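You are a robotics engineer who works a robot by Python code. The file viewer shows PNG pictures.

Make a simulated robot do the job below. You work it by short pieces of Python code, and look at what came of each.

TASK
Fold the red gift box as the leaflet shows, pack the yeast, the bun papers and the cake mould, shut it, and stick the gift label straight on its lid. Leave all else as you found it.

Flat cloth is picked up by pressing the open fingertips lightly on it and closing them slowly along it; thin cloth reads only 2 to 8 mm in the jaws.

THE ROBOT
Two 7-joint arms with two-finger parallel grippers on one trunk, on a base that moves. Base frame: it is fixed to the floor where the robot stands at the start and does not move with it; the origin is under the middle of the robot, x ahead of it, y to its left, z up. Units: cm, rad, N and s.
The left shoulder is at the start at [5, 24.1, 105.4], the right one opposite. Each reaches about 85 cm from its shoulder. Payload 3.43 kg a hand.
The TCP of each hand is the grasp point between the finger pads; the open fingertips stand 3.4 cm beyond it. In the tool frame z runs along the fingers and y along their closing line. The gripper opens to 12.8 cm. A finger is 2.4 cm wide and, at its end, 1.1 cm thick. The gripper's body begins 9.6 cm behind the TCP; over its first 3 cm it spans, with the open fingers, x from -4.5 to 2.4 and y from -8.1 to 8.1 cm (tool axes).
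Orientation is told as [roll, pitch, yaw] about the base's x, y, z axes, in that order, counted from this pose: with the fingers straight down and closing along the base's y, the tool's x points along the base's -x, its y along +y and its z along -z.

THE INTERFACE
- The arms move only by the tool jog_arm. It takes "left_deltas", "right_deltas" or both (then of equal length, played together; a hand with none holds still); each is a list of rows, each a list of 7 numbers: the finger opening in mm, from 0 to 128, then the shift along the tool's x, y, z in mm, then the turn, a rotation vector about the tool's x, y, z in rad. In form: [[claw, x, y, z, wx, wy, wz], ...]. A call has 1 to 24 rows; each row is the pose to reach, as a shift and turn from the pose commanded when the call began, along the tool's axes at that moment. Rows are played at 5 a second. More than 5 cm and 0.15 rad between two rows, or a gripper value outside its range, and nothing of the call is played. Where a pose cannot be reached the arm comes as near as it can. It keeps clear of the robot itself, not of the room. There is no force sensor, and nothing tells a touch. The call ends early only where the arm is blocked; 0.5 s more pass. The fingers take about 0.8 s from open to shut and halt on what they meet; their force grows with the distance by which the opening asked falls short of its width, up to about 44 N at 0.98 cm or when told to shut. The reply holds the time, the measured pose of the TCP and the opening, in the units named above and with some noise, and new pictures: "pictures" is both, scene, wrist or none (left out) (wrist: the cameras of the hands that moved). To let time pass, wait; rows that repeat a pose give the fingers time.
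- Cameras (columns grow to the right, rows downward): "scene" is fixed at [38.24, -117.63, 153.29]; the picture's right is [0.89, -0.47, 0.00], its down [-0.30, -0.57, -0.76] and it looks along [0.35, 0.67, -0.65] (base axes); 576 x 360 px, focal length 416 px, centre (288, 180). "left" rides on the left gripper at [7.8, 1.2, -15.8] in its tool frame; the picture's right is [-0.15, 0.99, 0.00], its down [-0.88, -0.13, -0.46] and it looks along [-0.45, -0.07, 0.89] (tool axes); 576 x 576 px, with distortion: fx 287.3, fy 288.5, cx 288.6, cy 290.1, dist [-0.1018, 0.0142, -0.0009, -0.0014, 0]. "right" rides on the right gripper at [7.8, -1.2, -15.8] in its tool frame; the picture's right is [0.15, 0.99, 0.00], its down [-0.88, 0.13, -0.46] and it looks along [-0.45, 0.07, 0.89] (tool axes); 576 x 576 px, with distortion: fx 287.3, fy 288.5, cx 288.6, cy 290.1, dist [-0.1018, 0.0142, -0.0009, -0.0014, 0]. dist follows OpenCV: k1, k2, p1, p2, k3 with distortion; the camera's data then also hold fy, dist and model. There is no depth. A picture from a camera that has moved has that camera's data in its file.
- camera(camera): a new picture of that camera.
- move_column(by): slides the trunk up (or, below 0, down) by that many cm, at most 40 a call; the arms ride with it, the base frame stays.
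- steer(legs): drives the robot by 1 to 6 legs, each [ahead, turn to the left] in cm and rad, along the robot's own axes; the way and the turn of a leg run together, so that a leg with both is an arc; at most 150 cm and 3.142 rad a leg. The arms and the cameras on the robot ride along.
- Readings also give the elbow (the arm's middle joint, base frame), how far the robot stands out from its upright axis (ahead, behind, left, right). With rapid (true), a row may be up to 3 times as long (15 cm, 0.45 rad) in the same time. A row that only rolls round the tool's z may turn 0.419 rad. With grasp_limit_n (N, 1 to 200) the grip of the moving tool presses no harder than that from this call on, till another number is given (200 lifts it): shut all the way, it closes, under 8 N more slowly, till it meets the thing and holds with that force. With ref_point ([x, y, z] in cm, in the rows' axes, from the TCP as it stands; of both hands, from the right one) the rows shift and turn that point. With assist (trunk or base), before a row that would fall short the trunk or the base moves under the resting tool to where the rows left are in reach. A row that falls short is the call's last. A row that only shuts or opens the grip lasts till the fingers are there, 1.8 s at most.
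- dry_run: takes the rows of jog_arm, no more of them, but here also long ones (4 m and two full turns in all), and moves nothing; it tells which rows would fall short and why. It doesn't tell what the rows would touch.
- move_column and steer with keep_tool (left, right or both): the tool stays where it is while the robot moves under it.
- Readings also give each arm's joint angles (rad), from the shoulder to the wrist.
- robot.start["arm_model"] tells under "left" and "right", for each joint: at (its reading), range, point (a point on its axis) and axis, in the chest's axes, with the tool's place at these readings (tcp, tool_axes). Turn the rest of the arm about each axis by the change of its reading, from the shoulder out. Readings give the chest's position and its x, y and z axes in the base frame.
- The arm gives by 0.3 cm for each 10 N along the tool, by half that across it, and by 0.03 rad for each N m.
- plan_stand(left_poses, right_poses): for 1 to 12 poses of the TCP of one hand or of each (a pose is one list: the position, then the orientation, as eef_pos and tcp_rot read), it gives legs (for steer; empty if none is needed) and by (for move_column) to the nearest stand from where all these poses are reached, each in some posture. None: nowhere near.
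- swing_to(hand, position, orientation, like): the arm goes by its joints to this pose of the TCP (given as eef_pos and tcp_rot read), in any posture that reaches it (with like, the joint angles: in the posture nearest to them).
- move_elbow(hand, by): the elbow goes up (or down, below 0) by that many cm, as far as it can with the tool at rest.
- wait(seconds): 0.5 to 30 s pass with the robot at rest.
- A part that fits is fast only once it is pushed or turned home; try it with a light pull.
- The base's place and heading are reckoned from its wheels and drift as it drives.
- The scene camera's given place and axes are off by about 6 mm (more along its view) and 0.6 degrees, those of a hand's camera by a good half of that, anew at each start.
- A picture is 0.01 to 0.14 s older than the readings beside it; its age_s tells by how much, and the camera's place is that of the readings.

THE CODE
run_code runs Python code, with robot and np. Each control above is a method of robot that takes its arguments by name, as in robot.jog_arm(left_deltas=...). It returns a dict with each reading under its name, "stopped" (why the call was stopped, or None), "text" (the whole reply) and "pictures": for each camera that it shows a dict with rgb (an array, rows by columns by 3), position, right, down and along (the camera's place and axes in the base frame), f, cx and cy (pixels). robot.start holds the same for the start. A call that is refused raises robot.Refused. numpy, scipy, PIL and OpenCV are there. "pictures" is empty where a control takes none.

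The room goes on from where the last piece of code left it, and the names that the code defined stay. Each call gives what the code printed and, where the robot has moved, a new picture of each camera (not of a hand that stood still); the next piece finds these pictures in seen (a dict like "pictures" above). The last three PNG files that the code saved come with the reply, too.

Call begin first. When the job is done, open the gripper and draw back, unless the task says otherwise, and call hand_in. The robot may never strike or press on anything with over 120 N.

Request:
begin()

```text
The code runs in /workdir/runs/start0.
clock: 0.0
left_eef_pos: [41.29, 15.35, 99.97]
left_tcp_rot: [0.001, -0.001, 0.002]
left_gripper_width: 12.81
left_joint angles: [1.881, 0.648, -1.375, 1.78, -1.234, 1.881, -1.929]
left_elbow: [29.7, 41.26, 113.82]
right_eef_pos: [38.47, -21.43, 103.92]
right_tcp_rot: [-0.001, -0.001, 0.0]
right_gripper_width: 12.78
right_joint angles: [1.939, 0.813, -1.292, 1.836, -1.147, 2.011, -1.984]
right_elbow: [25.95, -45.18, 114.09]
trunk travel left (down, up): [-22.5, 17.6]
robot x, y, heading: [0.27, 0.26, -0.005]
stands out: [45.8, 28.0, 47.7, 52.1]
chest position: [-0.01, -0.07, 105.27]
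chest axes: [[1.0, 0.0, 0.0], [0.0, 1.0, 0.0], [0.0, 0.0, 1.0]]
at 0 s; pictures: scene, right, left
```

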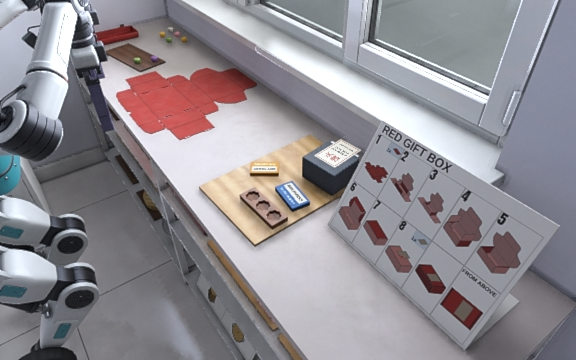

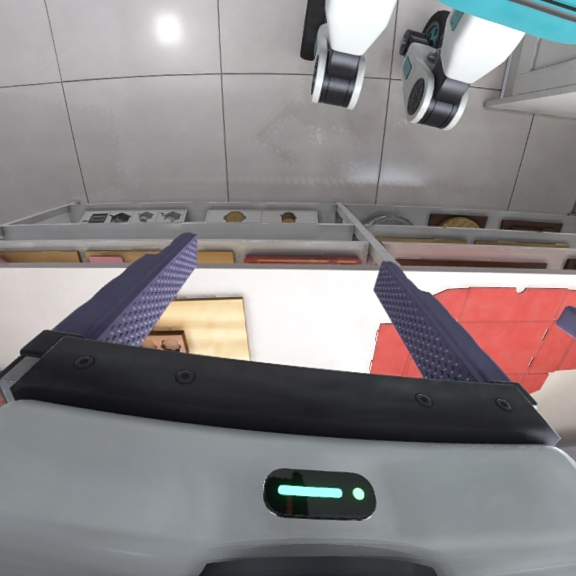

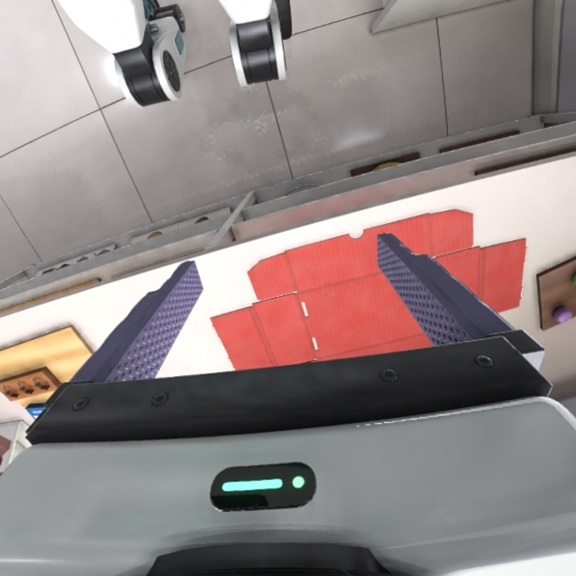

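```python
from PIL import Image
import json
s=robot.start
print(s.keys())
for k,v in s.items():
    if k!='pictures' and k!='text': print(k, v)
for k,p in s['pictures'].items():
    print(k,{a:b for a,b in p.items() if a!='rgb'})
im=Image.fromarray(s['pictures']['scene']['rgb'])
im.crop((320,110,576,360)).resize((1280,1250),Image.LANCZOS).save('a.png')
im.crop((80,10,380,260)).resize((1200,1000),Image.LANCZOS).save('b.png')
```

```text
dict_keys(['stopped', 'text', 'clock', 'left_eef_pos', 'left_tcp_rot', 'left_gripper_width', 'left_joint angles', 'left_elbow', 'right_eef_pos', 'right_tcp_rot', 'right_gripper_width', 'right_joint angles', 'right_elbow', 'trunk travel left (down, up)', 'robot x, y, heading', 'stands out', 'chest position', 'chest axes', 'pictures', 'arm_model'])
stopped None
clock 0.0
left_eef_pos [41.29, 15.35, 99.97]
left_tcp_rot [0.001, -0.001, 0.002]
left_gripper_width 12.81
left_joint angles [1.881, 0.648, -1.375, 1.78, -1.234, 1.881, -1.929]
left_elbow [29.7, 41.26, 113.82]
right_eef_pos [38.47, -21.43, 103.92]
right_tcp_rot [-0.001, -0.001, 0.0]
right_gripper_width 12.78
right_joint angles [1.939, 0.813, -1.292, 1.836, -1.147, 2.011, -1.984]
right_elbow [25.95, -45.18, 114.09]
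trunk travel left (down, up) [-22.5, 17.6]
robot x, y, heading [0.27, 0.26, -0.005]
stands out [45.8, 28.0, 47.7, 52.1]
chest position [-0.01, -0.07, 105.27]
chest axes [[1.0, 0.0, 0.0], [0.0, 1.0, 0.0], [0.0, 0.0, 1.0]]
arm_model {'left': {'at': [1.88164, 0.64734, -1.37584, 1.78041, -1.2343, 1.88216, -1.92911], 'range': [[-1.15192, 2.96706], [-0.40143, 2.56563], [-2.56563, 2.56563], [0.03491, 2.51327], [-2.86234, 2.86234], [-2.00713, 2.00713], [-3.00197, 3.00197]], 'point': [[5.0, 17.68, 0.0], [5.0, 24.12, 0.0], [12.06, 29.72, 2.27], [29.55, 41.25, 8.29], [34.46, 33.55, 11.87], [41.3, 15.37, 18.12], [41.3, 15.37, 12.62]], 'axis': [[0.0, -1.0, 0.0], [-0.3058, 0.0, 0.9521], [-0.7595, -0.6031, -0.2439], [0.4112, -0.1545, -0.8983], [-0.335, 0.891, -0.3065], [0.936, 0.352, 0.0004], [-0.0005, 0.0, 1.0]], 'slides': [False, False, False, False, False, False, False], 'tcp': [41.31, 15.37, -5.48], 'tool_axes': [[-1.0, -0.0014, -0.0005], [-0.0014, 1.0, 0.0], [0.0005, 0.0, -1.0]]}, 'right': {'at': [1.93958, 0.81245, -1.29207, 1.83661, -1.14633, 2.00992, -1.98444], 'range': [[-1.15192, 2.96706], [-0.40143, 2.56563], [-2.56563, 2.56563], [0.03491, 2.51327], [-2.86234, 2.86234], [-2.00713, 2.00713], [-3.00197, 3.00197]], 'point': [[5.0, -17.67, 0.0], [5.0, -24.11, 0.0], [10.97, -30.87, 2.31], [25.99, -45.3, 8.7], [31.01, -38.4, 13.53], [38.44, -21.49, 22.2], [38.44, -21.49, 16.7]], 'axis': [[0.0, -1.0, 0.0], [0.3605, 0.0, -0.9328], [0.6414, -0.726, 0.2479], [-0.5329, -0.1892, 0.8248], [0.364, 0.8286, 0.4253], [-0.9156, 0.4021, 0.0001], [0.0, 0.0001, -1.0]], 'slides': [False, False, False, False, False, False, False], 'tcp': [38.43, -21.49, -1.4], 'tool_axes': [[-1.0, 0.0001, 0.0], [0.0001, 1.0, 0.0001], [0.0, 0.0001, -1.0]]}}
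scene {'position': array([  38.24, -117.63,  153.29]), 'right': array([ 0.8853, -0.4651,  0.    ]), 'down': array([-0.302 , -0.5748, -0.7605]), 'along': array([ 0.3537,  0.6732, -0.6493]), 'f': 416.0, 'cx': 288.0, 'cy': 180.0, 'age_s': 0.084}
right {'position': array([ 30.68, -22.59, 119.9 ]), 'right': array([-1.455e-01,  9.893e-01,  6.000e-04]), 'down': array([0.8809, 0.1292, 0.4553]), 'along': array([ 0.4504,  0.0667, -0.8903]), 'f': 287.3, 'cx': 288.6, 'cy': 290.1, 'fy': 288.5, 'dist': array([-0.1018,  0.0142, -0.0009, -0.0014,  0.    ]), 'model': 'radial', 'age_s': 0.076}
left {'position': array([ 33.46,  16.49, 115.87]), 'right': array([ 1.447e-01,  9.894e-01, -4.000e-04]), 'down': array([ 0.8795, -0.1285,  0.4582]), 'along': array([ 0.4533, -0.0667, -0.8888]), 'f': 287.3, 'cx': 288.6, 'cy': 290.1, 'fy': 288.5, 'dist': array([-0.1018,  0.0142, -0.0009, -0.0014,  0.    ]), 'model': 'radial', 'age_s': 0.069}
at 0 s; pictures: a.png, b.png
```

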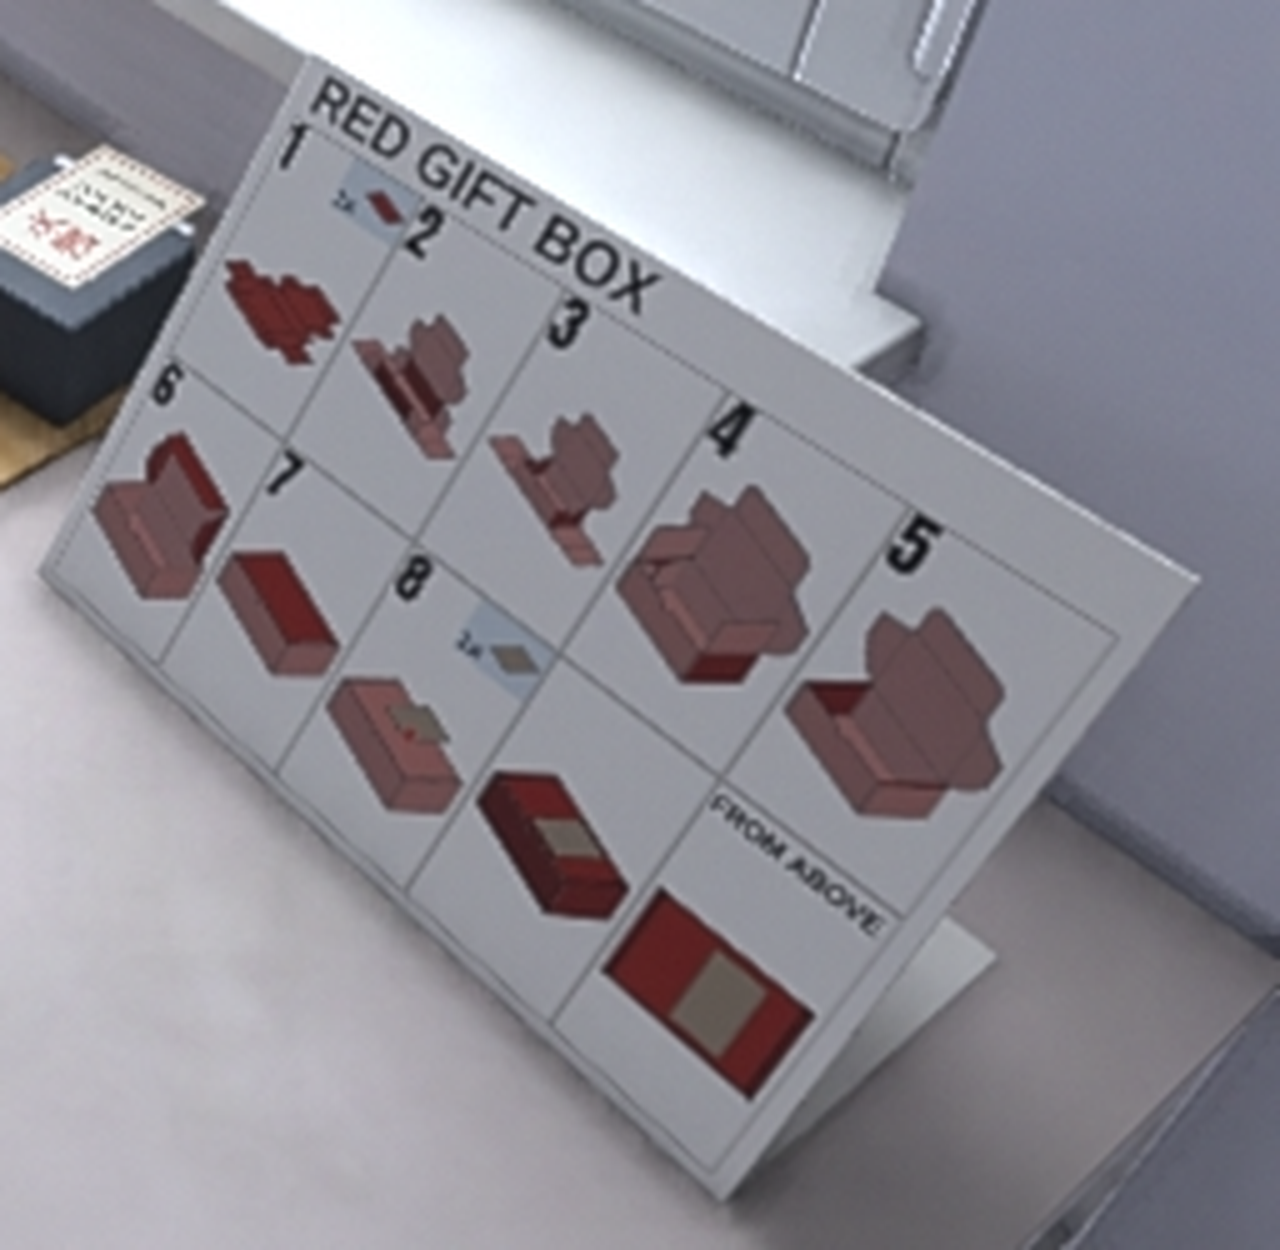

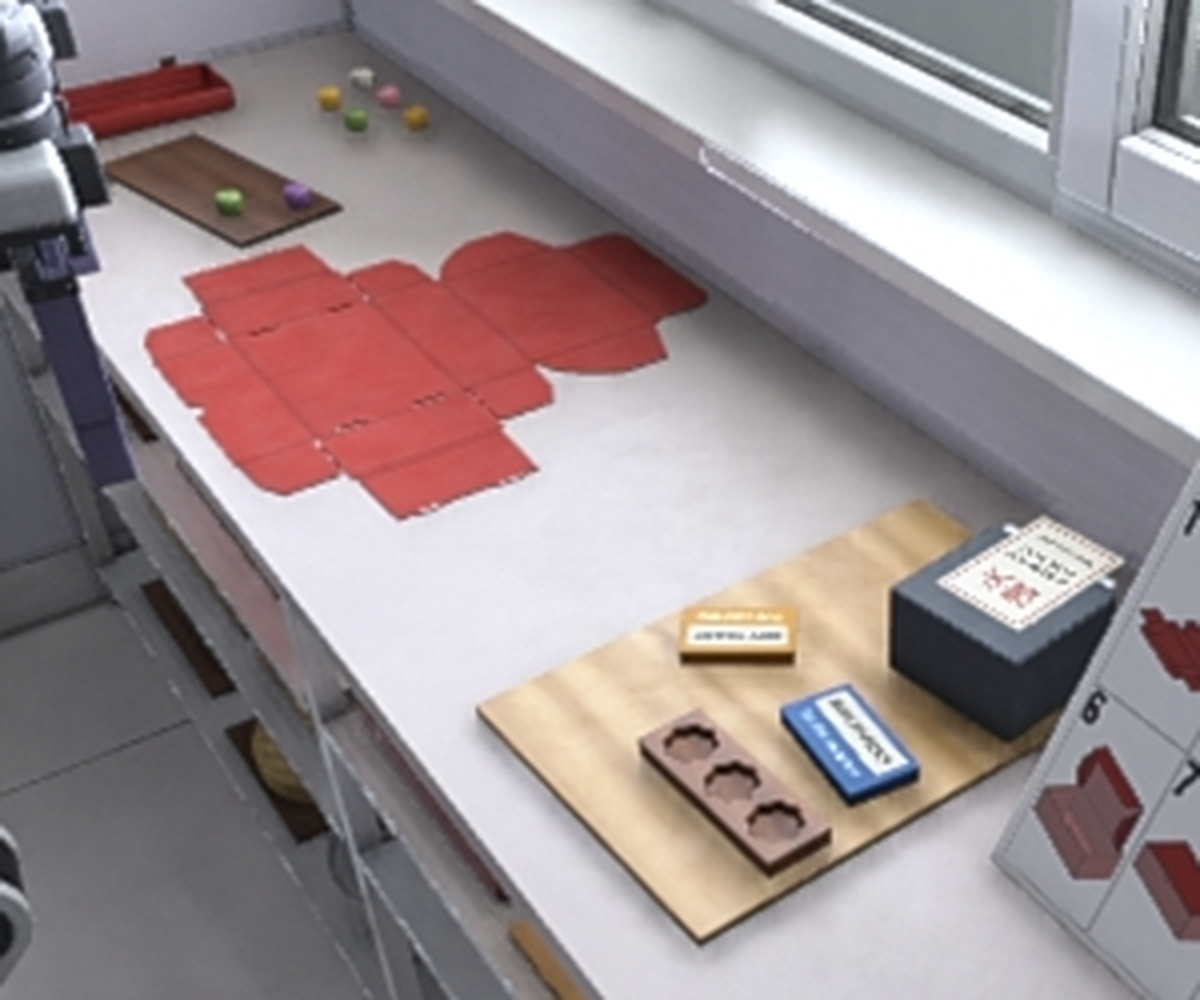

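```python
import cv2, time
from scipy.spatial.transform import Rotation as Rot, Slerp
np.set_printoptions(precision=2, suppress=True, linewidth=150)
R0=np.diag([-1.,1,-1])
def rpy2R(r): return Rot.from_euler('xyz',r).as_matrix()@R0
def R2rpy(R): return Rot.from_matrix(R@R0.T).as_euler('xyz')
def ray(p,u,v):
    if 'dist' in p:
        K=np.array([[p['f'],0,p['cx']],[0,p['fy'],p['cy']],[0,0,1]])
        x,y=cv2.undistortPointsIter(np.array([[[u,v]]],float),K,np.array(p['dist']),None,None,(3,100,1e-9))[0,0]
    else:
        x,y=(u-p['cx'])/p['f'],(v-p['cy'])/p['f']
    d=x*p['right']+y*p['down']+p['along']
    return np.array(p['position'],float),d/np.linalg.norm(d)
def onz(p,u,v,z):
    o,d=ray(p,u,v); return o+d*(z-o[2])/d[2]
def onplane(p,u,v,pt,n):
    o,d=ray(p,u,v); n=np.array(n,float); return o+d*np.dot(np.array(pt)-o,n)/np.dot(d,n)
def proj(p,X):
    X=np.atleast_2d(np.array(X,float))-p['position']
    x=X@p['right'];y=X@p['down'];z=X@p['along']
    x=x/z;y=y/z
    if 'dist' in p:
        k1,k2,p1,p2,k3=p['dist']; r2=x*x+y*y; f=1+k1*r2+k2*r2*r2
        xd=x*f+2*p1*x*y+p2*(r2+2*x*x); yd=y*f+p1*(r2+2*y*y)+2*p2*x*y
        return np.stack([p['f']*xd+p['cx'],p['fy']*yd+p['cy']],1)
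    return np.stack([p['f']*x+p['cx'],p['f']*y+p['cy']],1)
def tri(obs):
    A=np.zeros((3,3));b=np.zeros(3);rs=[]
    for p,u,v in obs:
        o,d=ray(p,u,v);M=np.eye(3)-np.outer(d,d);A+=M;b+=M@o;rs.append((o,M))
    X=np.linalg.solve(A,b)
    return X,[round(float(np.linalg.norm(M@(X-o))),2) for o,M in rs]
P0=s['pictures']
print(tri([(P0['scene'],128.75,112.5),(P0['left'],356,237),(P0['right'],520,291)]))
print(tri([(P0['scene'],199.5,187.5),(P0['left'],73,325),(P0['right'],243,297)]))
```

```text
(array([47.6 , 24.85, 74.07]), [0.28, 0.25, 0.26])
(array([ 56.61, -27.19,  74.28]), [0.68, 0.46, 0.24])
at 0 s; pictures: none, as the robot has not moved
```

```python
CMD={h:[np.array(s[h+'_eef_pos'],float),rpy2R(s[h+'_tcp_rot']),128.] for h in('left','right')}
LAST=s
def meas(h,r=None):
    r=r or LAST
    return np.array(r[h+'_eef_pos'],float),rpy2R(r[h+'_tcp_rot'])
def sync(h):
    p,R=meas(h);CMD[h][0]=p;CMD[h][1]=R
def interp(a,b,t):
    rv=Rot.from_matrix(a[1].T@b[1]).as_rotvec()
    return [a[0]+(b[0]-a[0])*t,a[1]@Rot.from_rotvec(rv*t).as_matrix(),a[2]+(b[2]-a[2])*t]
def nsteps(a,b,dv,dw):
    return max(1,int(np.ceil(max(np.linalg.norm(b[0]-a[0])/dv,Rot.from_matrix(a[1].T@b[1]).magnitude()/dw)-1e-9)))
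def mkrows(base,poses):
    return [[float(np.clip(q[2],0,128))]+[float(v) for v in 10*base[1].T@(q[0]-base[0])]+[float(v) for v in Rot.from_matrix(base[1].T@q[1]).as_rotvec()] for q in poses]
def fill(prev,w):
    w=list(w)+[None]*(3-len(w))
    return [prev[0] if w[0] is None else np.array(w[0],float), prev[1] if w[1] is None else np.array(w[1],float), prev[2] if w[2] is None else float(w[2])]
def plan(L,Rr,dv,dw):
    W={h:w for h,w in(('left',L),('right',Rr)) if w is not None}
    n=max(len(w) for w in W.values());out={h:[] for h in W};prev={h:CMD[h] for h in W}
    for i in range(n):
        nx={h:(fill(prev[h],W[h][i]) if i<len(W[h]) else prev[h]) for h in W}
        k=max(nsteps(prev[h],nx[h],dv,dw) for h in W)
        for h in W: out[h]+=[interp(prev[h],nx[h],(j+1)/k) for j in range(k)]
        prev=nx
    return out
def status(hs=('left','right')):
    for h in hs:
        p,R=meas(h)
        print(h,'pos',p,'rpy',np.round(R2rpy(R),3).tolist(),'w',LAST[h+'_gripper_width'],'err',p-CMD[h][0],'rerr',np.round(Rot.from_matrix(R@CMD[h][1].T).as_rotvec(),3).tolist(),'q',np.round(LAST[h+'_joint angles'],2).tolist())
def go(L=None,R=None,dv=3.,dw=0.12,quiet=False,**kw):
    global LAST
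    out=plan(L,R,dv,dw);n=len(next(iter(out.values())))
    for i in range(0,n,24):
        a={h+'_deltas':mkrows(CMD[h],out[h][i:i+24]) for h in out}
        r=robot.jog_arm(**a,**kw);LAST=r
        for h in out: CMD[h]=[x.copy() if hasattr(x,'copy') else x for x in out[h][i:i+24][-1]]
        if r['stopped']:
            print('STOPPED',r['stopped']);print(r['text']);status(list(out))
            for h in out: sync(h)
            raise RuntimeError('stopped')
    if not quiet: status(list(out))
    return r
def dry(L=None,R=None):
    W={h:w for h,w in(('left',L),('right',R)) if w is not None};a={}
    for h in W:
        prev=CMD[h];ps=[]
        for w in W[h]: prev=fill(prev,w);ps.append(prev)
        a[h+'_deltas']=mkrows(CMD[h],ps)
    r=robot.dry_run(**a);print(r['text']);return r
def cam(c):
    return robot.camera(camera=c)['pictures'][c]
def show(p,name,box=None,k=2,rot=False):
    im=Image.fromarray(p['rgb'])
    if box: im=im.crop(box)
    im=im.resize((int(im.width*k),int(im.height*k)),Image.BICUBIC)
    if rot: im=im.rotate(180)
    im.save(name)
def ortho(p,name,x0,x1,y0,y1,z,k=20,grid=5):
    # top view: up = +x, left = +y
    H=int((x1-x0)*k);W=int((y1-y0)*k)
    xs=x1-(np.arange(H)+.5)/k;ys=y1-(np.arange(W)+.5)/k
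    X=np.stack([np.repeat(xs,W),np.tile(ys,H),np.full(H*W,z)],1)
    uv=proj(p,X).astype(np.float32).reshape(H,W,2)
    im=cv2.remap(p['rgb'],uv[...,0],uv[...,1],cv2.INTER_CUBIC)
    if grid:
        ov=im.copy()
        for x in np.arange(np.ceil(x0/grid)*grid,x1,grid):
            r=int((x1-x)*k);cv2.line(ov,(0,r),(W,r),(0,160,255),1);cv2.putText(im,'%g'%x,(2,r-2),0,.45,(0,0,255),1);cv2.putText(ov,'%g'%x,(2,r-2),0,.45,(0,0,255),1)
        for y in np.arange(np.ceil(y0/grid)*grid,y1,grid):
            c=int((y1-y)*k);cv2.line(ov,(c,0),(c,H),(0,160,255),1);cv2.putText(im,'%g'%y,(c+2,12),0,.45,(0,0,255),1);cv2.putText(ov,'%g'%y,(c+2,12),0,.45,(0,0,255),1)
        im=cv2.addWeighted(im,.65,ov,.35,0)
    if name: Image.fromarray(im).save(name)
    return im
ortho(P0['scene'],'a.png',35,110,-95,95,74,k=7,grid=10)
dry(L=[([58,24,108],rpy2R([0,-0.15,0]))],R=[([58,-35,106],rpy2R([0,-0.15,0]))])
```

```text
every row is in reach
at 0 s; pictures: scene, a.png
```

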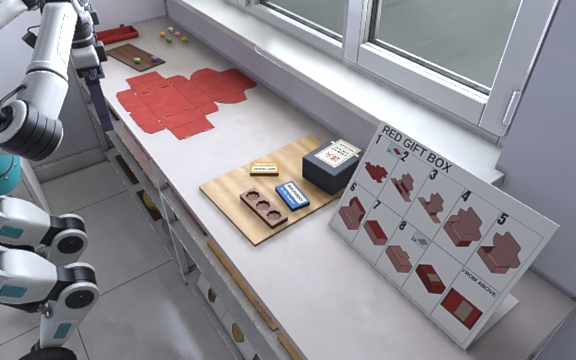

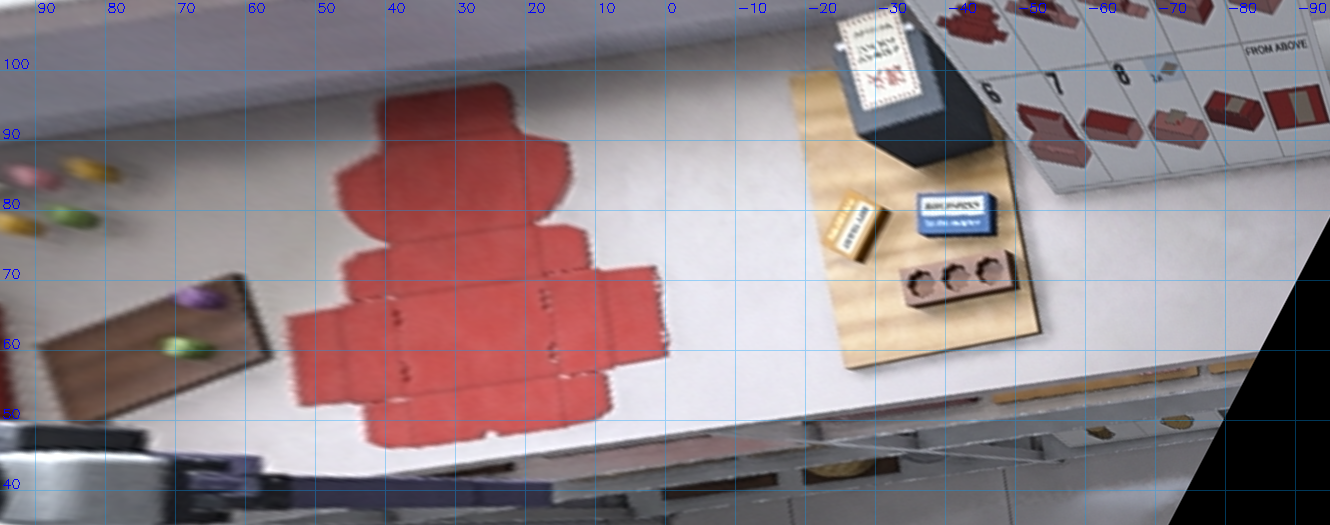

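```python
go(L=[([62,26,102],rpy2R([0,-0.15,0.12]))],R=[([64,-35,102],rpy2R([0,-0.15,0.12]))])
pl=cam('left');pr=cam('right')
ortho(pl,'a.png',40,102,-5,62,74,k=16)
ortho(pr,'b.png',50,105,-60,-10,74,k=16)
```

```text
left pos [ 61.98  26.   101.83] rpy [-0.004, -0.144, 0.119] w 12.81 err [-0.02  0.   -0.17] rerr [-0.005, 0.005, -0.002] q [1.92, 0.45, -1.57, 0.85, -1.5, 1.77, -2.62]
right pos [ 61.68 -33.8  102.04] rpy [0.005, -0.132, 0.1] w 12.78 err [-2.32  1.2   0.04] rerr [0.003, 0.018, -0.019] q [1.93, 0.56, -1.58, 0.77, -1.5, 1.78, -3.01]
at 2 s; pictures: scene, right, left, a.png, b.png
```

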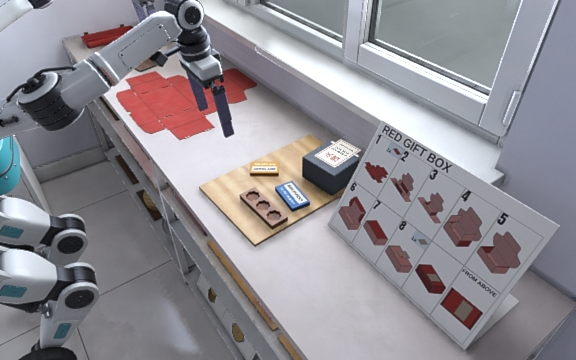

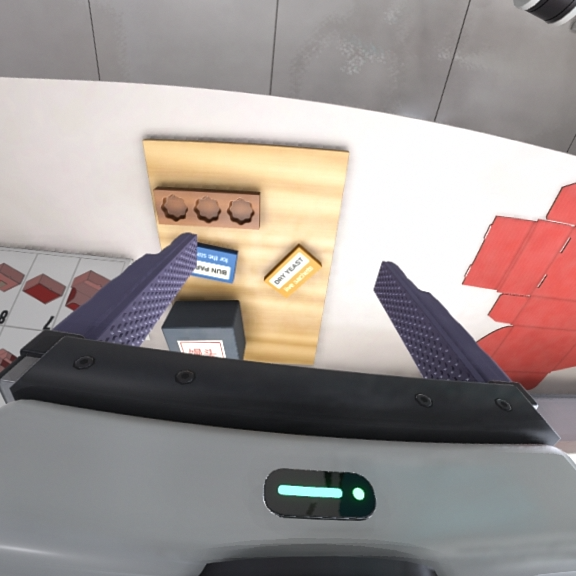

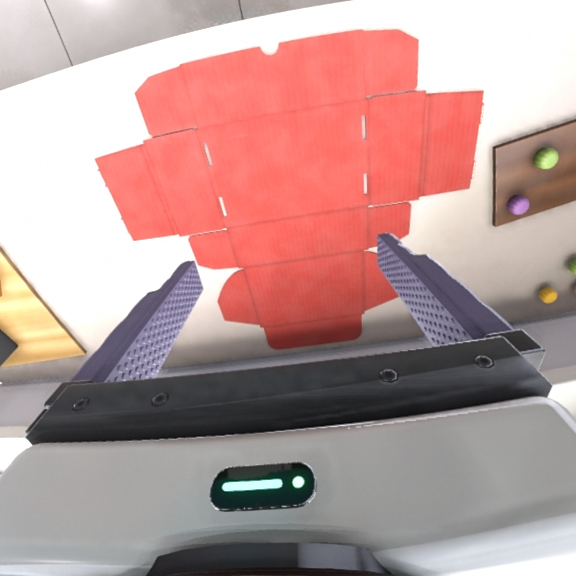

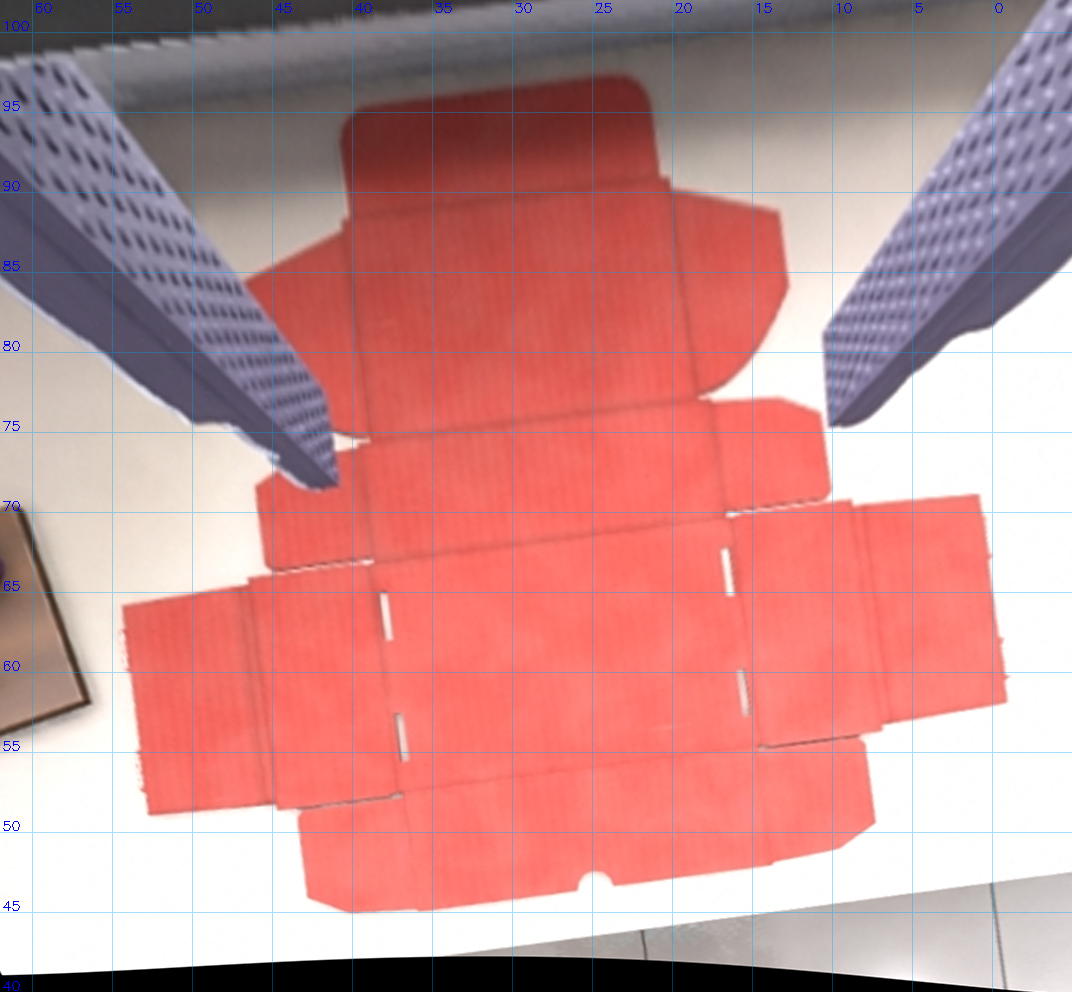

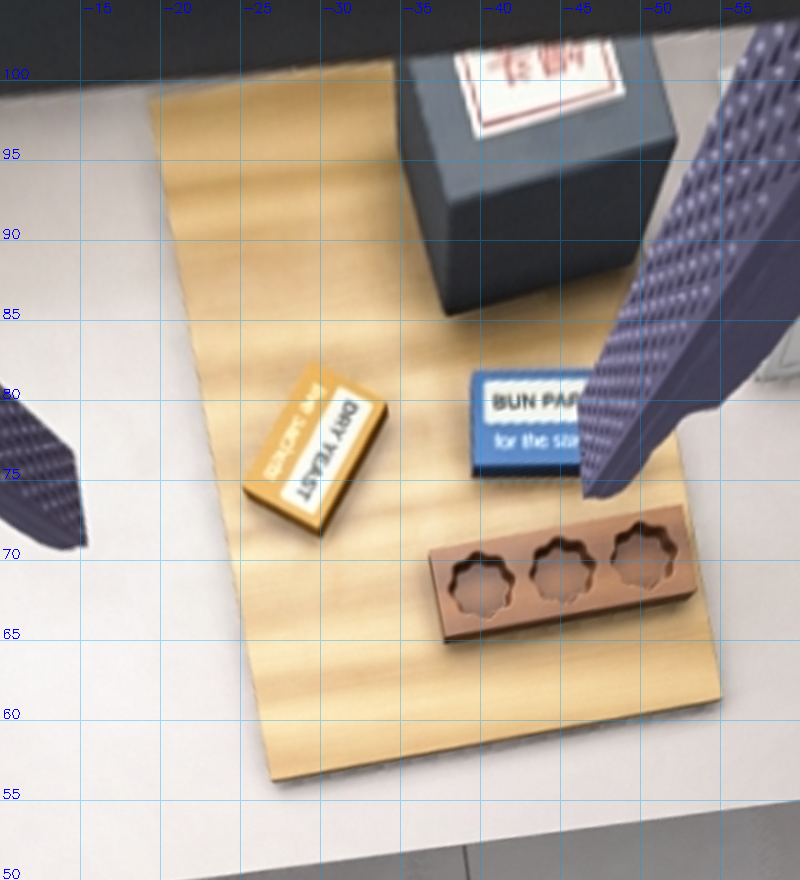

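```python
print(LAST['text'])
sync('right')
sc=P0['scene']
print(onz(sc,328,224.5,74),onz(sc,465,349,74))
for k in robot.__dir__():
    if not k.startswith('_'): print(k,end=' ')
```

```text
clock: 2.4
left_eef_pos: [61.98, 26.0, 101.83]
left_tcp_rot: [-0.004, -0.144, 0.119]
left_gripper_width: 12.81
left_joint angles: [1.925, 0.45, -1.573, 0.853, -1.497, 1.77, -2.615]
left_elbow: [31.96, 35.87, 115.61]
right_eef_pos: [61.68, -33.8, 102.04]
right_tcp_rot: [0.005, -0.132, 0.1]
right_gripper_width: 12.78
right_joint angles: [1.93, 0.555, -1.576, 0.773, -1.497, 1.785, -3.014]
right_elbow: [30.97, -38.71, 115.23]
right hand out of reach, approached as far as the arm can: row 10 (row 10: joint 7 at its end (1 is at the shoulder); short by 2.8 cm and 0.035 rad)
left joints allow a turn about the tool's z of: [0.349, -5.585]
right joints allow a turn about the tool's z of: [5.934, 0.0]
trunk travel left (down, up): [-22.5, 17.6]
robot x, y, heading: [0.27, 0.26, -0.005]
stands out: [65.2, 28.0, 41.6, 44.3]
chest position: [0.04, -0.04, 105.45]
chest axes: [[1.0, 0.0, -0.0001], [0.0, 1.0, -0.0001], [0.0001, 0.0001, 1.0]]
[ 82.36 -56.1   74.  ] [ 88.52 -97.62  74.  ]
start Refused
at 2 s; pictures: none, as the robot has not moved
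```

```python
def go(L=None,R=None,dv=3.,dw=0.12,quiet=False,**kw):
    global LAST
    out=plan(L,R,dv,dw);n=len(next(iter(out.values())))
    for i in range(0,n,24):
        a={h+'_deltas':mkrows(CMD[h],out[h][i:i+24]) for h in out}
        r=robot.jog_arm(**a,**kw);LAST=r
        for h in out: CMD[h]=[x.copy() if hasattr(x,'copy') else x for x in out[h][i:i+24][-1]]
        extra=[l for l in r['text'].split('\n') if not any(l.startswith(k) for k in ('clock','left_','right_','left joints','right joints','trunk travel','robot x','stands out','chest'))]
        if extra: print('NOTE',extra)
        if r['stopped'] or 'out of reach' in r['text']:
            print('STOPPED',r['stopped']);status(list(out))
            for h in out: sync(h)
            raise RuntimeError('stopped')
    if not quiet: status(list(out))
    return r
dry(R=[([62,-40,102],rpy2R([0,-0.4,-0.3])),([68,-62,97],rpy2R([0,-0.75,-0.55]))])
```

```text
every row is in reach
at 2 s; pictures: scene
```

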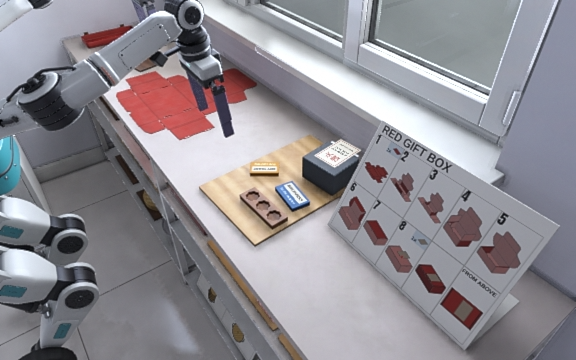

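```python
go(R=[([62,-40,102],rpy2R([0,-0.4,-0.3])),([68,-62,97],rpy2R([0,-0.75,-0.55]))])
pr2=cam('right')
show(pr2,'a.png',(0,0,576,420),2.5,rot=True)
```

```text
right pos [ 67.61 -62.16  97.23] rpy [0.002, -0.754, -0.554] w 12.78 err [-0.39 -0.16  0.23] rerr [-0.001, -0.004, -0.003] q [1.77, 0.93, -1.61, 0.79, -1.9, 1.05, -2.66]
at 6 s; pictures: scene, right, a.png
```

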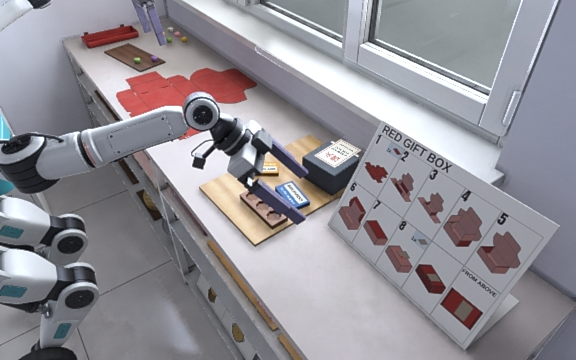

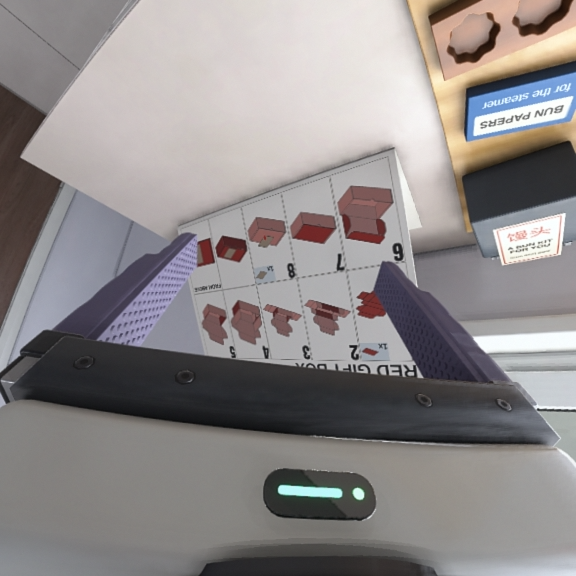

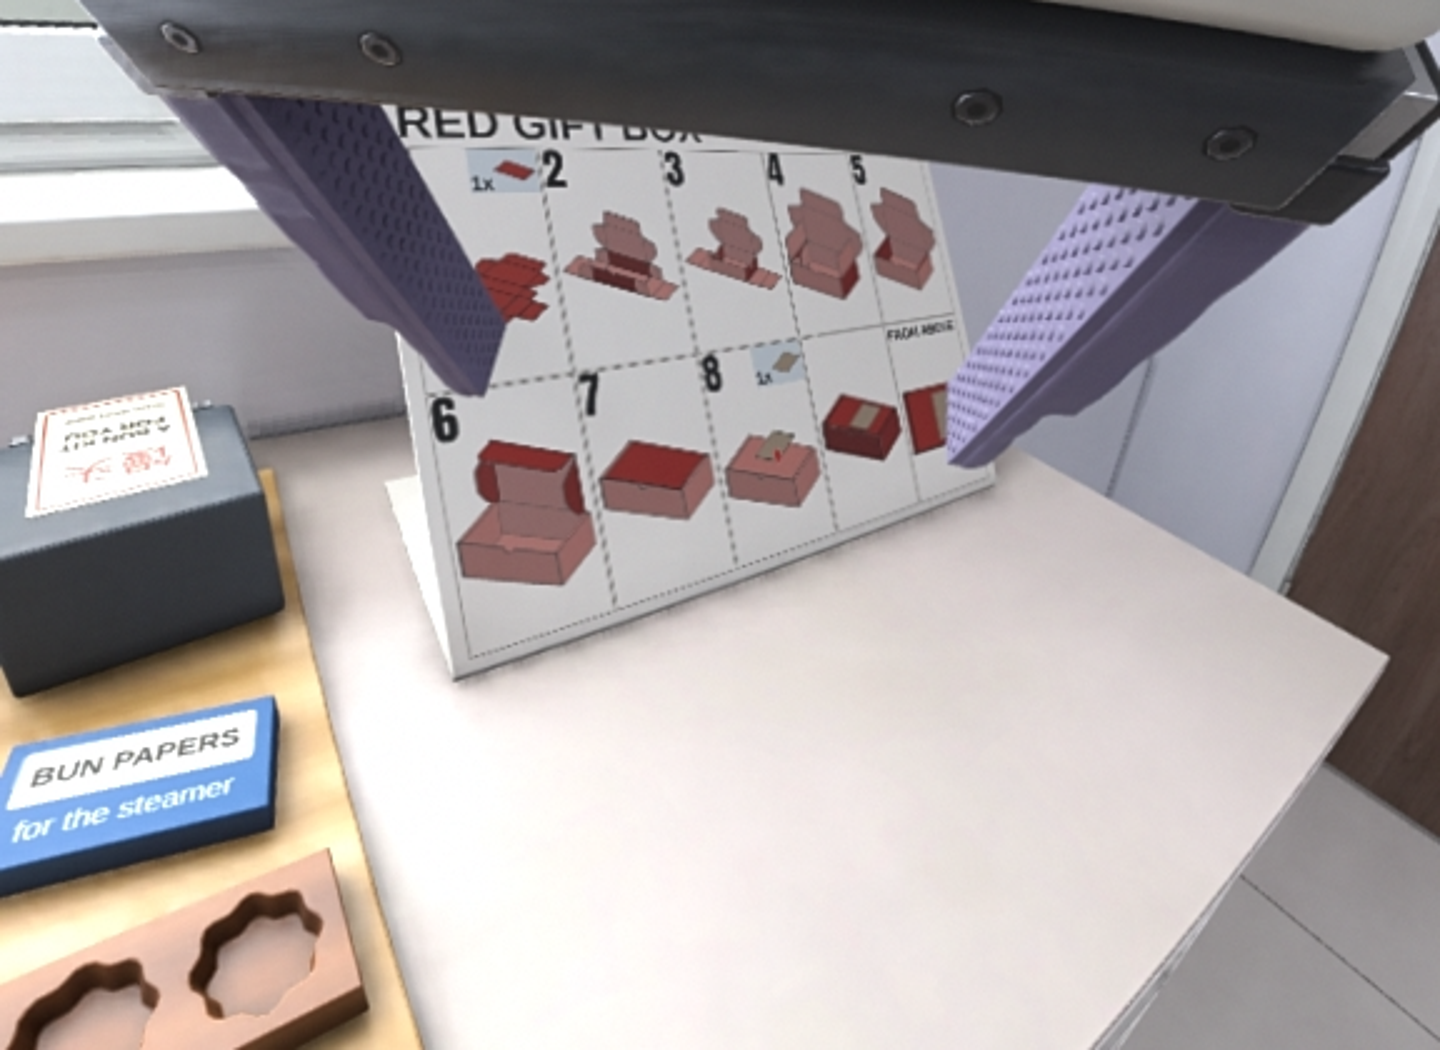

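```python
def avg(c,n=4):
    ps=[cam(c) for i in range(n)]
    p=dict(ps[0]);p['rgb']=np.mean([q['rgb'].astype(float) for q in ps],0).round().astype(np.uint8)
    p['position']=np.mean([q['position'] for q in ps],0)
    for k in('right','down','along'):
        v=np.mean([q[k] for q in ps],0);p[k]=v/np.linalg.norm(v)
    return p
sc=avg('scene',4)
src=np.float32([[381.5,120.5],[559.5,225],[464.5,349.5],[327.5,224.5]])
Hm=cv2.getPerspectiveTransform(src,np.float32([[0,0],[1400,0],[1400,900],[0,900]]))
Image.fromarray(cv2.warpPerspective(sc['rgb'],Hm,(1400,900),flags=cv2.INTER_LANCZOS4)).save('a.png')
pr2=avg('right',3)
show(pr2,'b.png',(170,140,420,380),5,rot=True)
show(pr2,'c.png',(450,130,576,280),7)
```

```text
at 6 s; pictures: a.png, b.png, c.png
```

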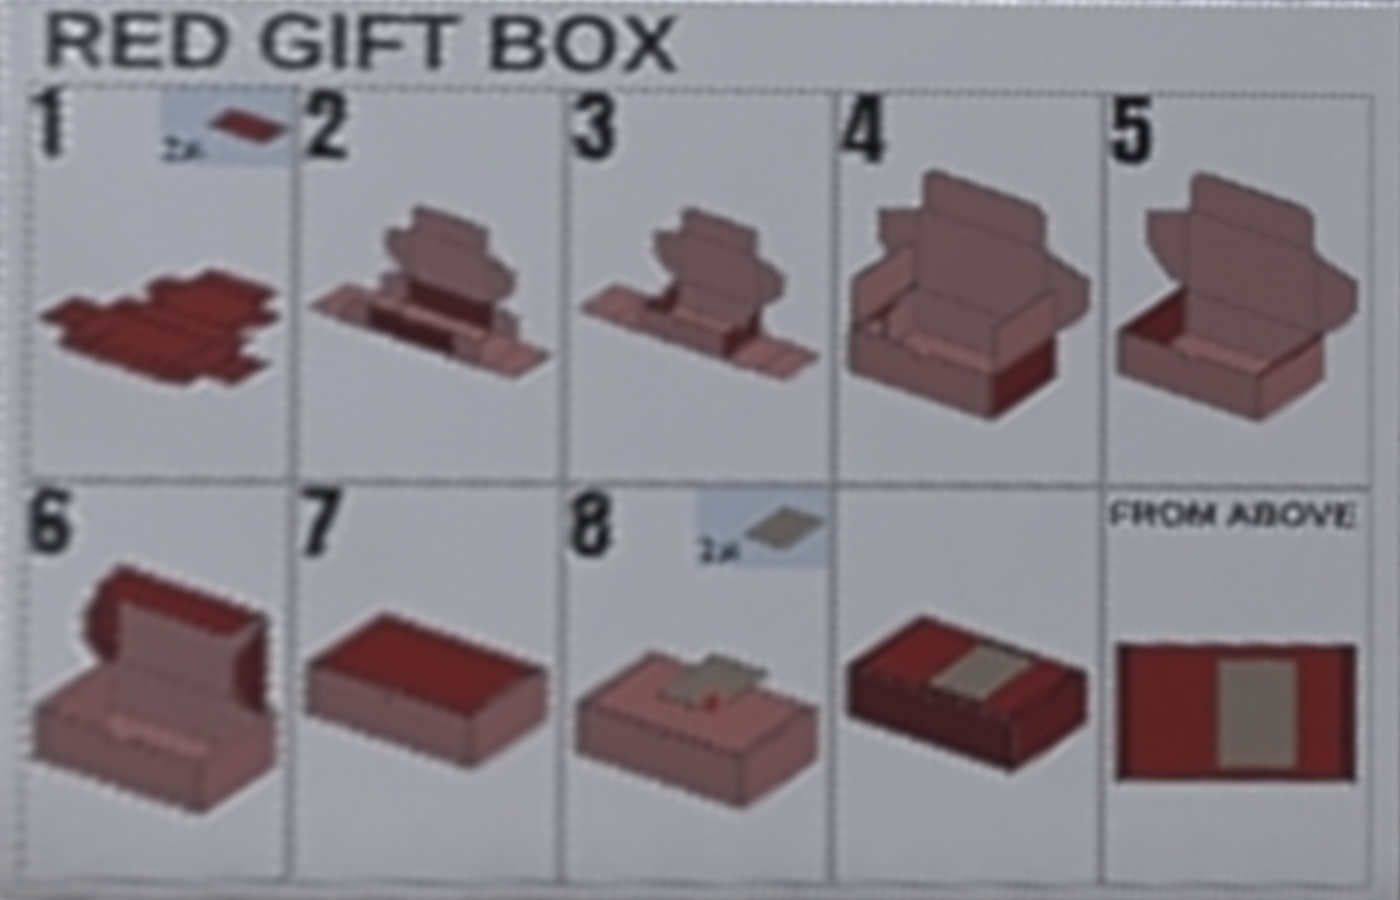

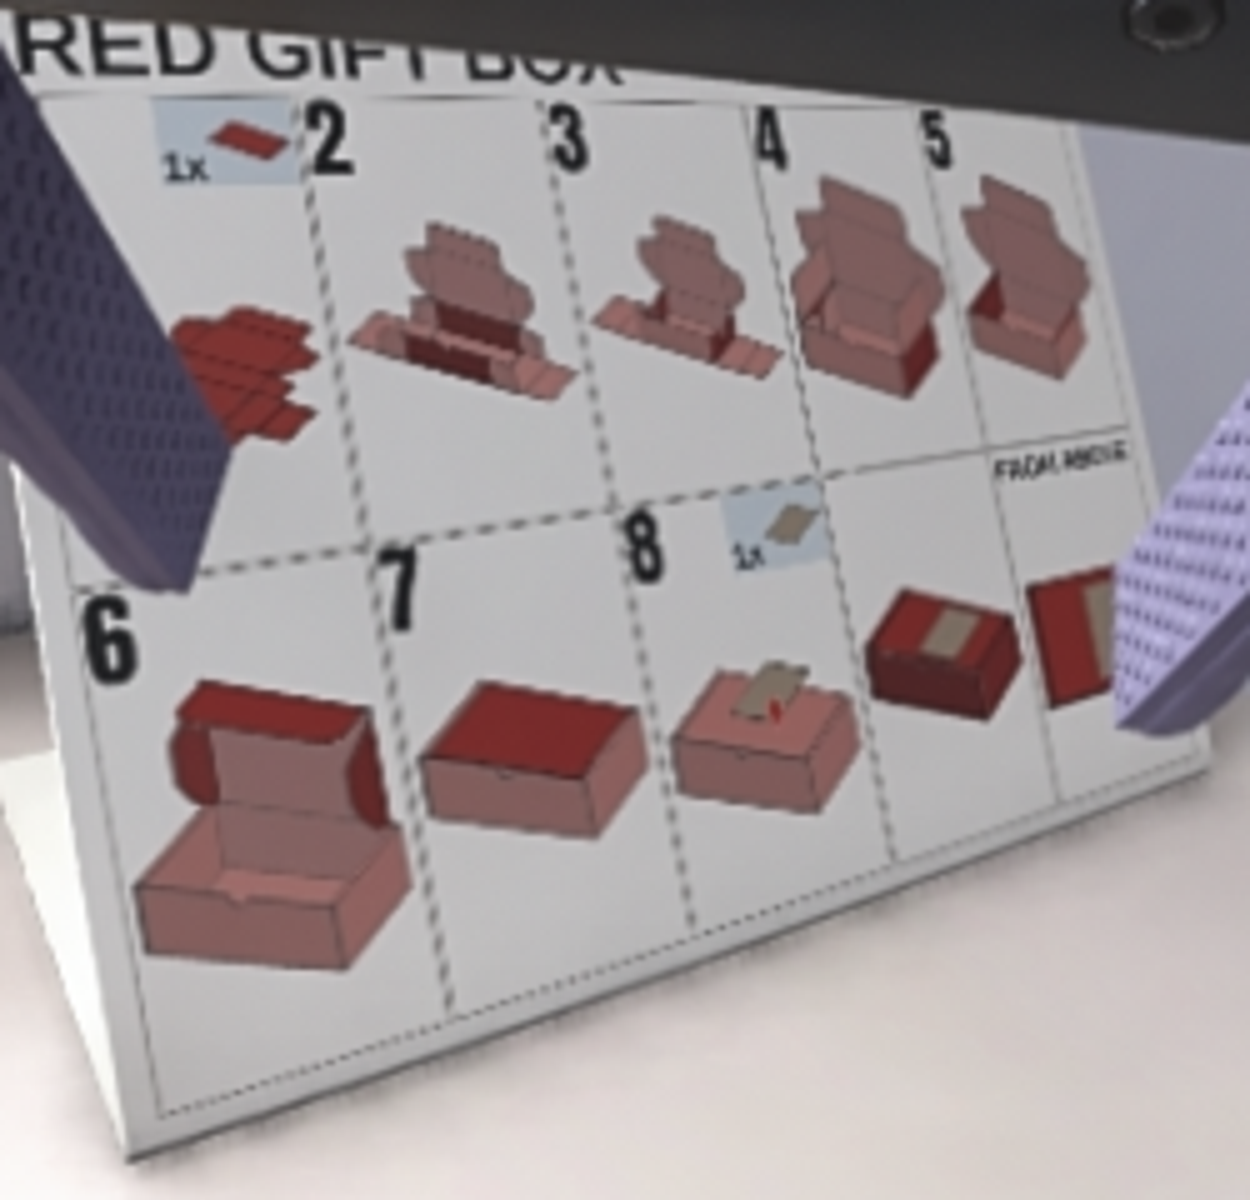

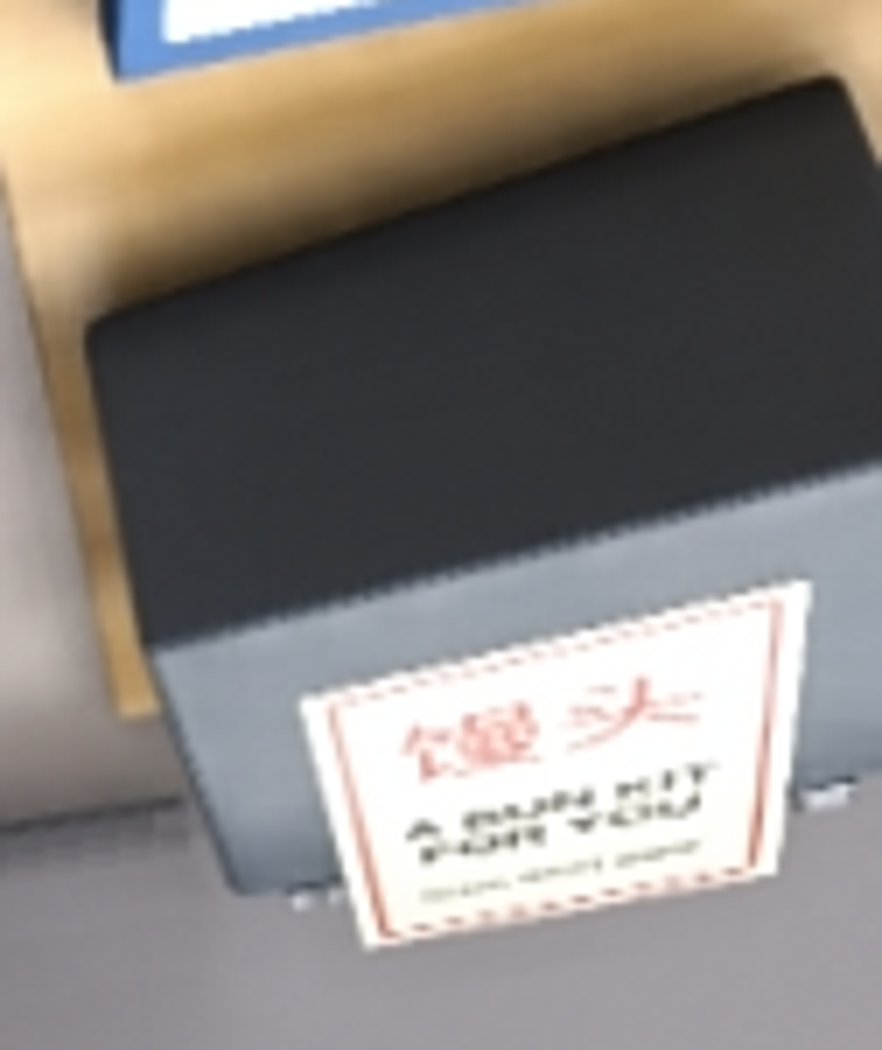

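```python
go(R=[([55,-42,103],rpy2R([0,-0.3,-0.5])),([40,-25,100],rpy2R([0,0,-0.8]))],L=[([55,26,103],rpy2R([0,-0.1,0.4])),([40,25,100],rpy2R([0,0,0.8]))])
print(LAST['text'])
print(onz(P0['left'],150,105,5),onz(P0['left'],258,85,5),onz(P0['right'],335,107,5),onz(P0['right'],435,128,5))
print(tri([(P0['left'],152,105),(P0['right'],335,107)]),tri([(P0['left'],260,85),(P0['right'],432,128)]))
```

```text
left pos [39.83 25.09 99.93] rpy [0.002, -0.001, 0.804] w 12.81 err [-0.17  0.09 -0.07] rerr [0.002, 0.001, 0.004] q [2.1, 0.94, -1.63, 1.87, -1.16, 1.83, -1.36]
right pos [ 39.57 -25.02 100.02] rpy [0.006, -0.004, -0.807] w 12.78 err [-0.43 -0.02  0.02] rerr [0.001, -0.007, -0.007] q [2.09, 0.95, -1.61, 1.89, -1.16, 1.83, -1.35]
clock: 9.5
left_eef_pos: [39.83, 25.09, 99.93]
left_tcp_rot: [0.002, -0.001, 0.804]
left_gripper_width: 12.81
left_joint angles: [2.101, 0.941, -1.63, 1.871, -1.155, 1.826, -1.361]
left_elbow: [22.02, 47.64, 115.35]
right_eef_pos: [39.57, -25.02, 100.02]
right_tcp_rot: [0.006, -0.004, -0.807]
right_gripper_width: 12.78
right_joint angles: [2.091, 0.948, -1.609, 1.887, -1.159, 1.831, -1.347]
right_elbow: [22.18, -48.27, 115.17]
left joints allow a turn about the tool's z of: [1.571, -4.538]
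right joints allow a turn about the tool's z of: [4.538, -1.571]
trunk travel left (down, up): [-22.5, 17.6]
robot x, y, heading: [0.27, 0.26, -0.005]
stands out: [46.6, 28.0, 54.3, 54.4]
chest position: [0.06, 0.09, 105.25]
chest axes: [[1.0, 0.0, -0.0001], [0.0, 1.0, 0.0001], [0.0001, -0.0001, 1.0]]
[ 12.84 -28.48   5.  ] [13.49  9.23  5.  ] [15.39 -8.25  5.  ] [15.34 29.54  5.  ]
(array([ 20.12, -12.88,  42.34]), [0.24, 0.24]) (array([20.31, 12.07, 41.86]), [0.11, 0.11])
at 9 s; pictures: scene, right, left
```

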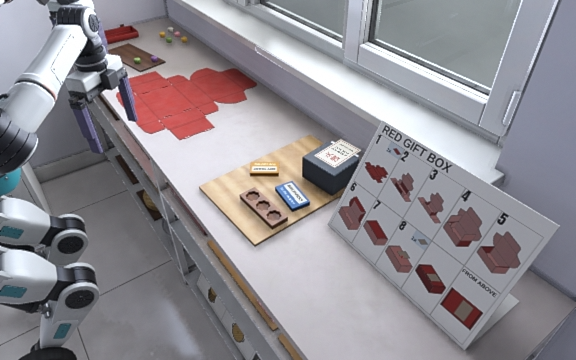

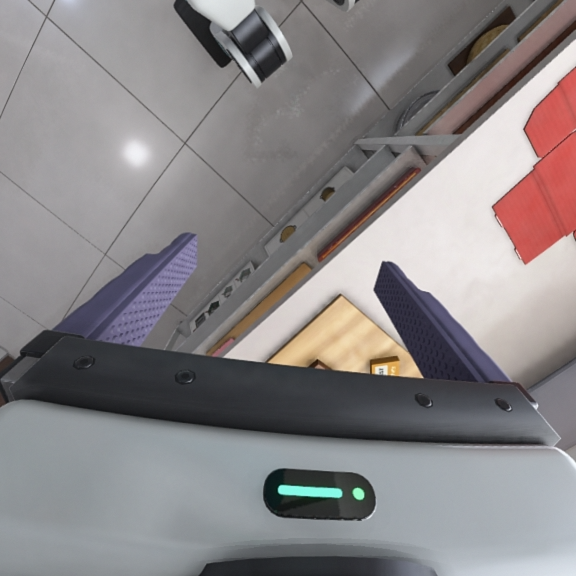

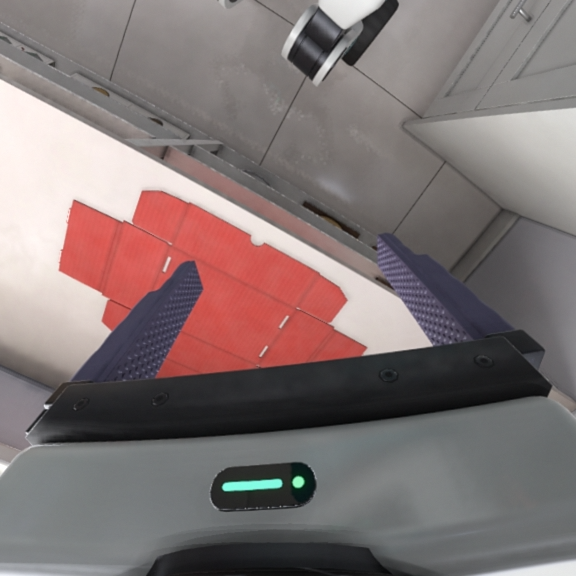

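```python
sl=seen['left'];sr=seen['right']
print('cab corner',tri([(P0['left'],371,30),(P0['right'],487,103),(sl,404,124)]))
print(onz(sl,404,124,0),onz(sl,505,210,0),onz(sl,460,55,0))
# vertical edge of the cabinet
c=onz(sl,404,124,0)
for z in (0,20,40,60,80,100): print(z,proj(sl,[c[0],c[1],z]),proj(P0['right'],[c[0],c[1],z]),proj(sc,[c[0],c[1],z]))
show(seen['scene'],'a.png',None,2.5)
```

```text
cab corner (array([ 2.32, 47.85,  2.96]), [0.32, 0.31, 0.11])
[ 1.47 48.45  0.  ] [ -5.04 105.78  -0.  ] [-27.48  47.99   0.  ]
0 [[403.98 124.01]] [[484.97 100.99]] [[ 57.72 247.57]]
20 [[427.63 120.06]] [[522.14  93.88]] [[ 41.59 218.17]]
40 [[463.07 114.52]] [[576.44  83.54]] [[ 23.02 184.34]]
60 [[521.44 106.24]] [[675.44  59.73]] [[  1.43 144.99]]
80 [[639.89  88.72]] [[1279.6  -177.73]] [[-23.99  98.66]]
100 [[ 5030.84 -1385.04]] [[154277.32 -52886.72]] [[-54.36  43.32]]
at 9 s; pictures: a.png
```

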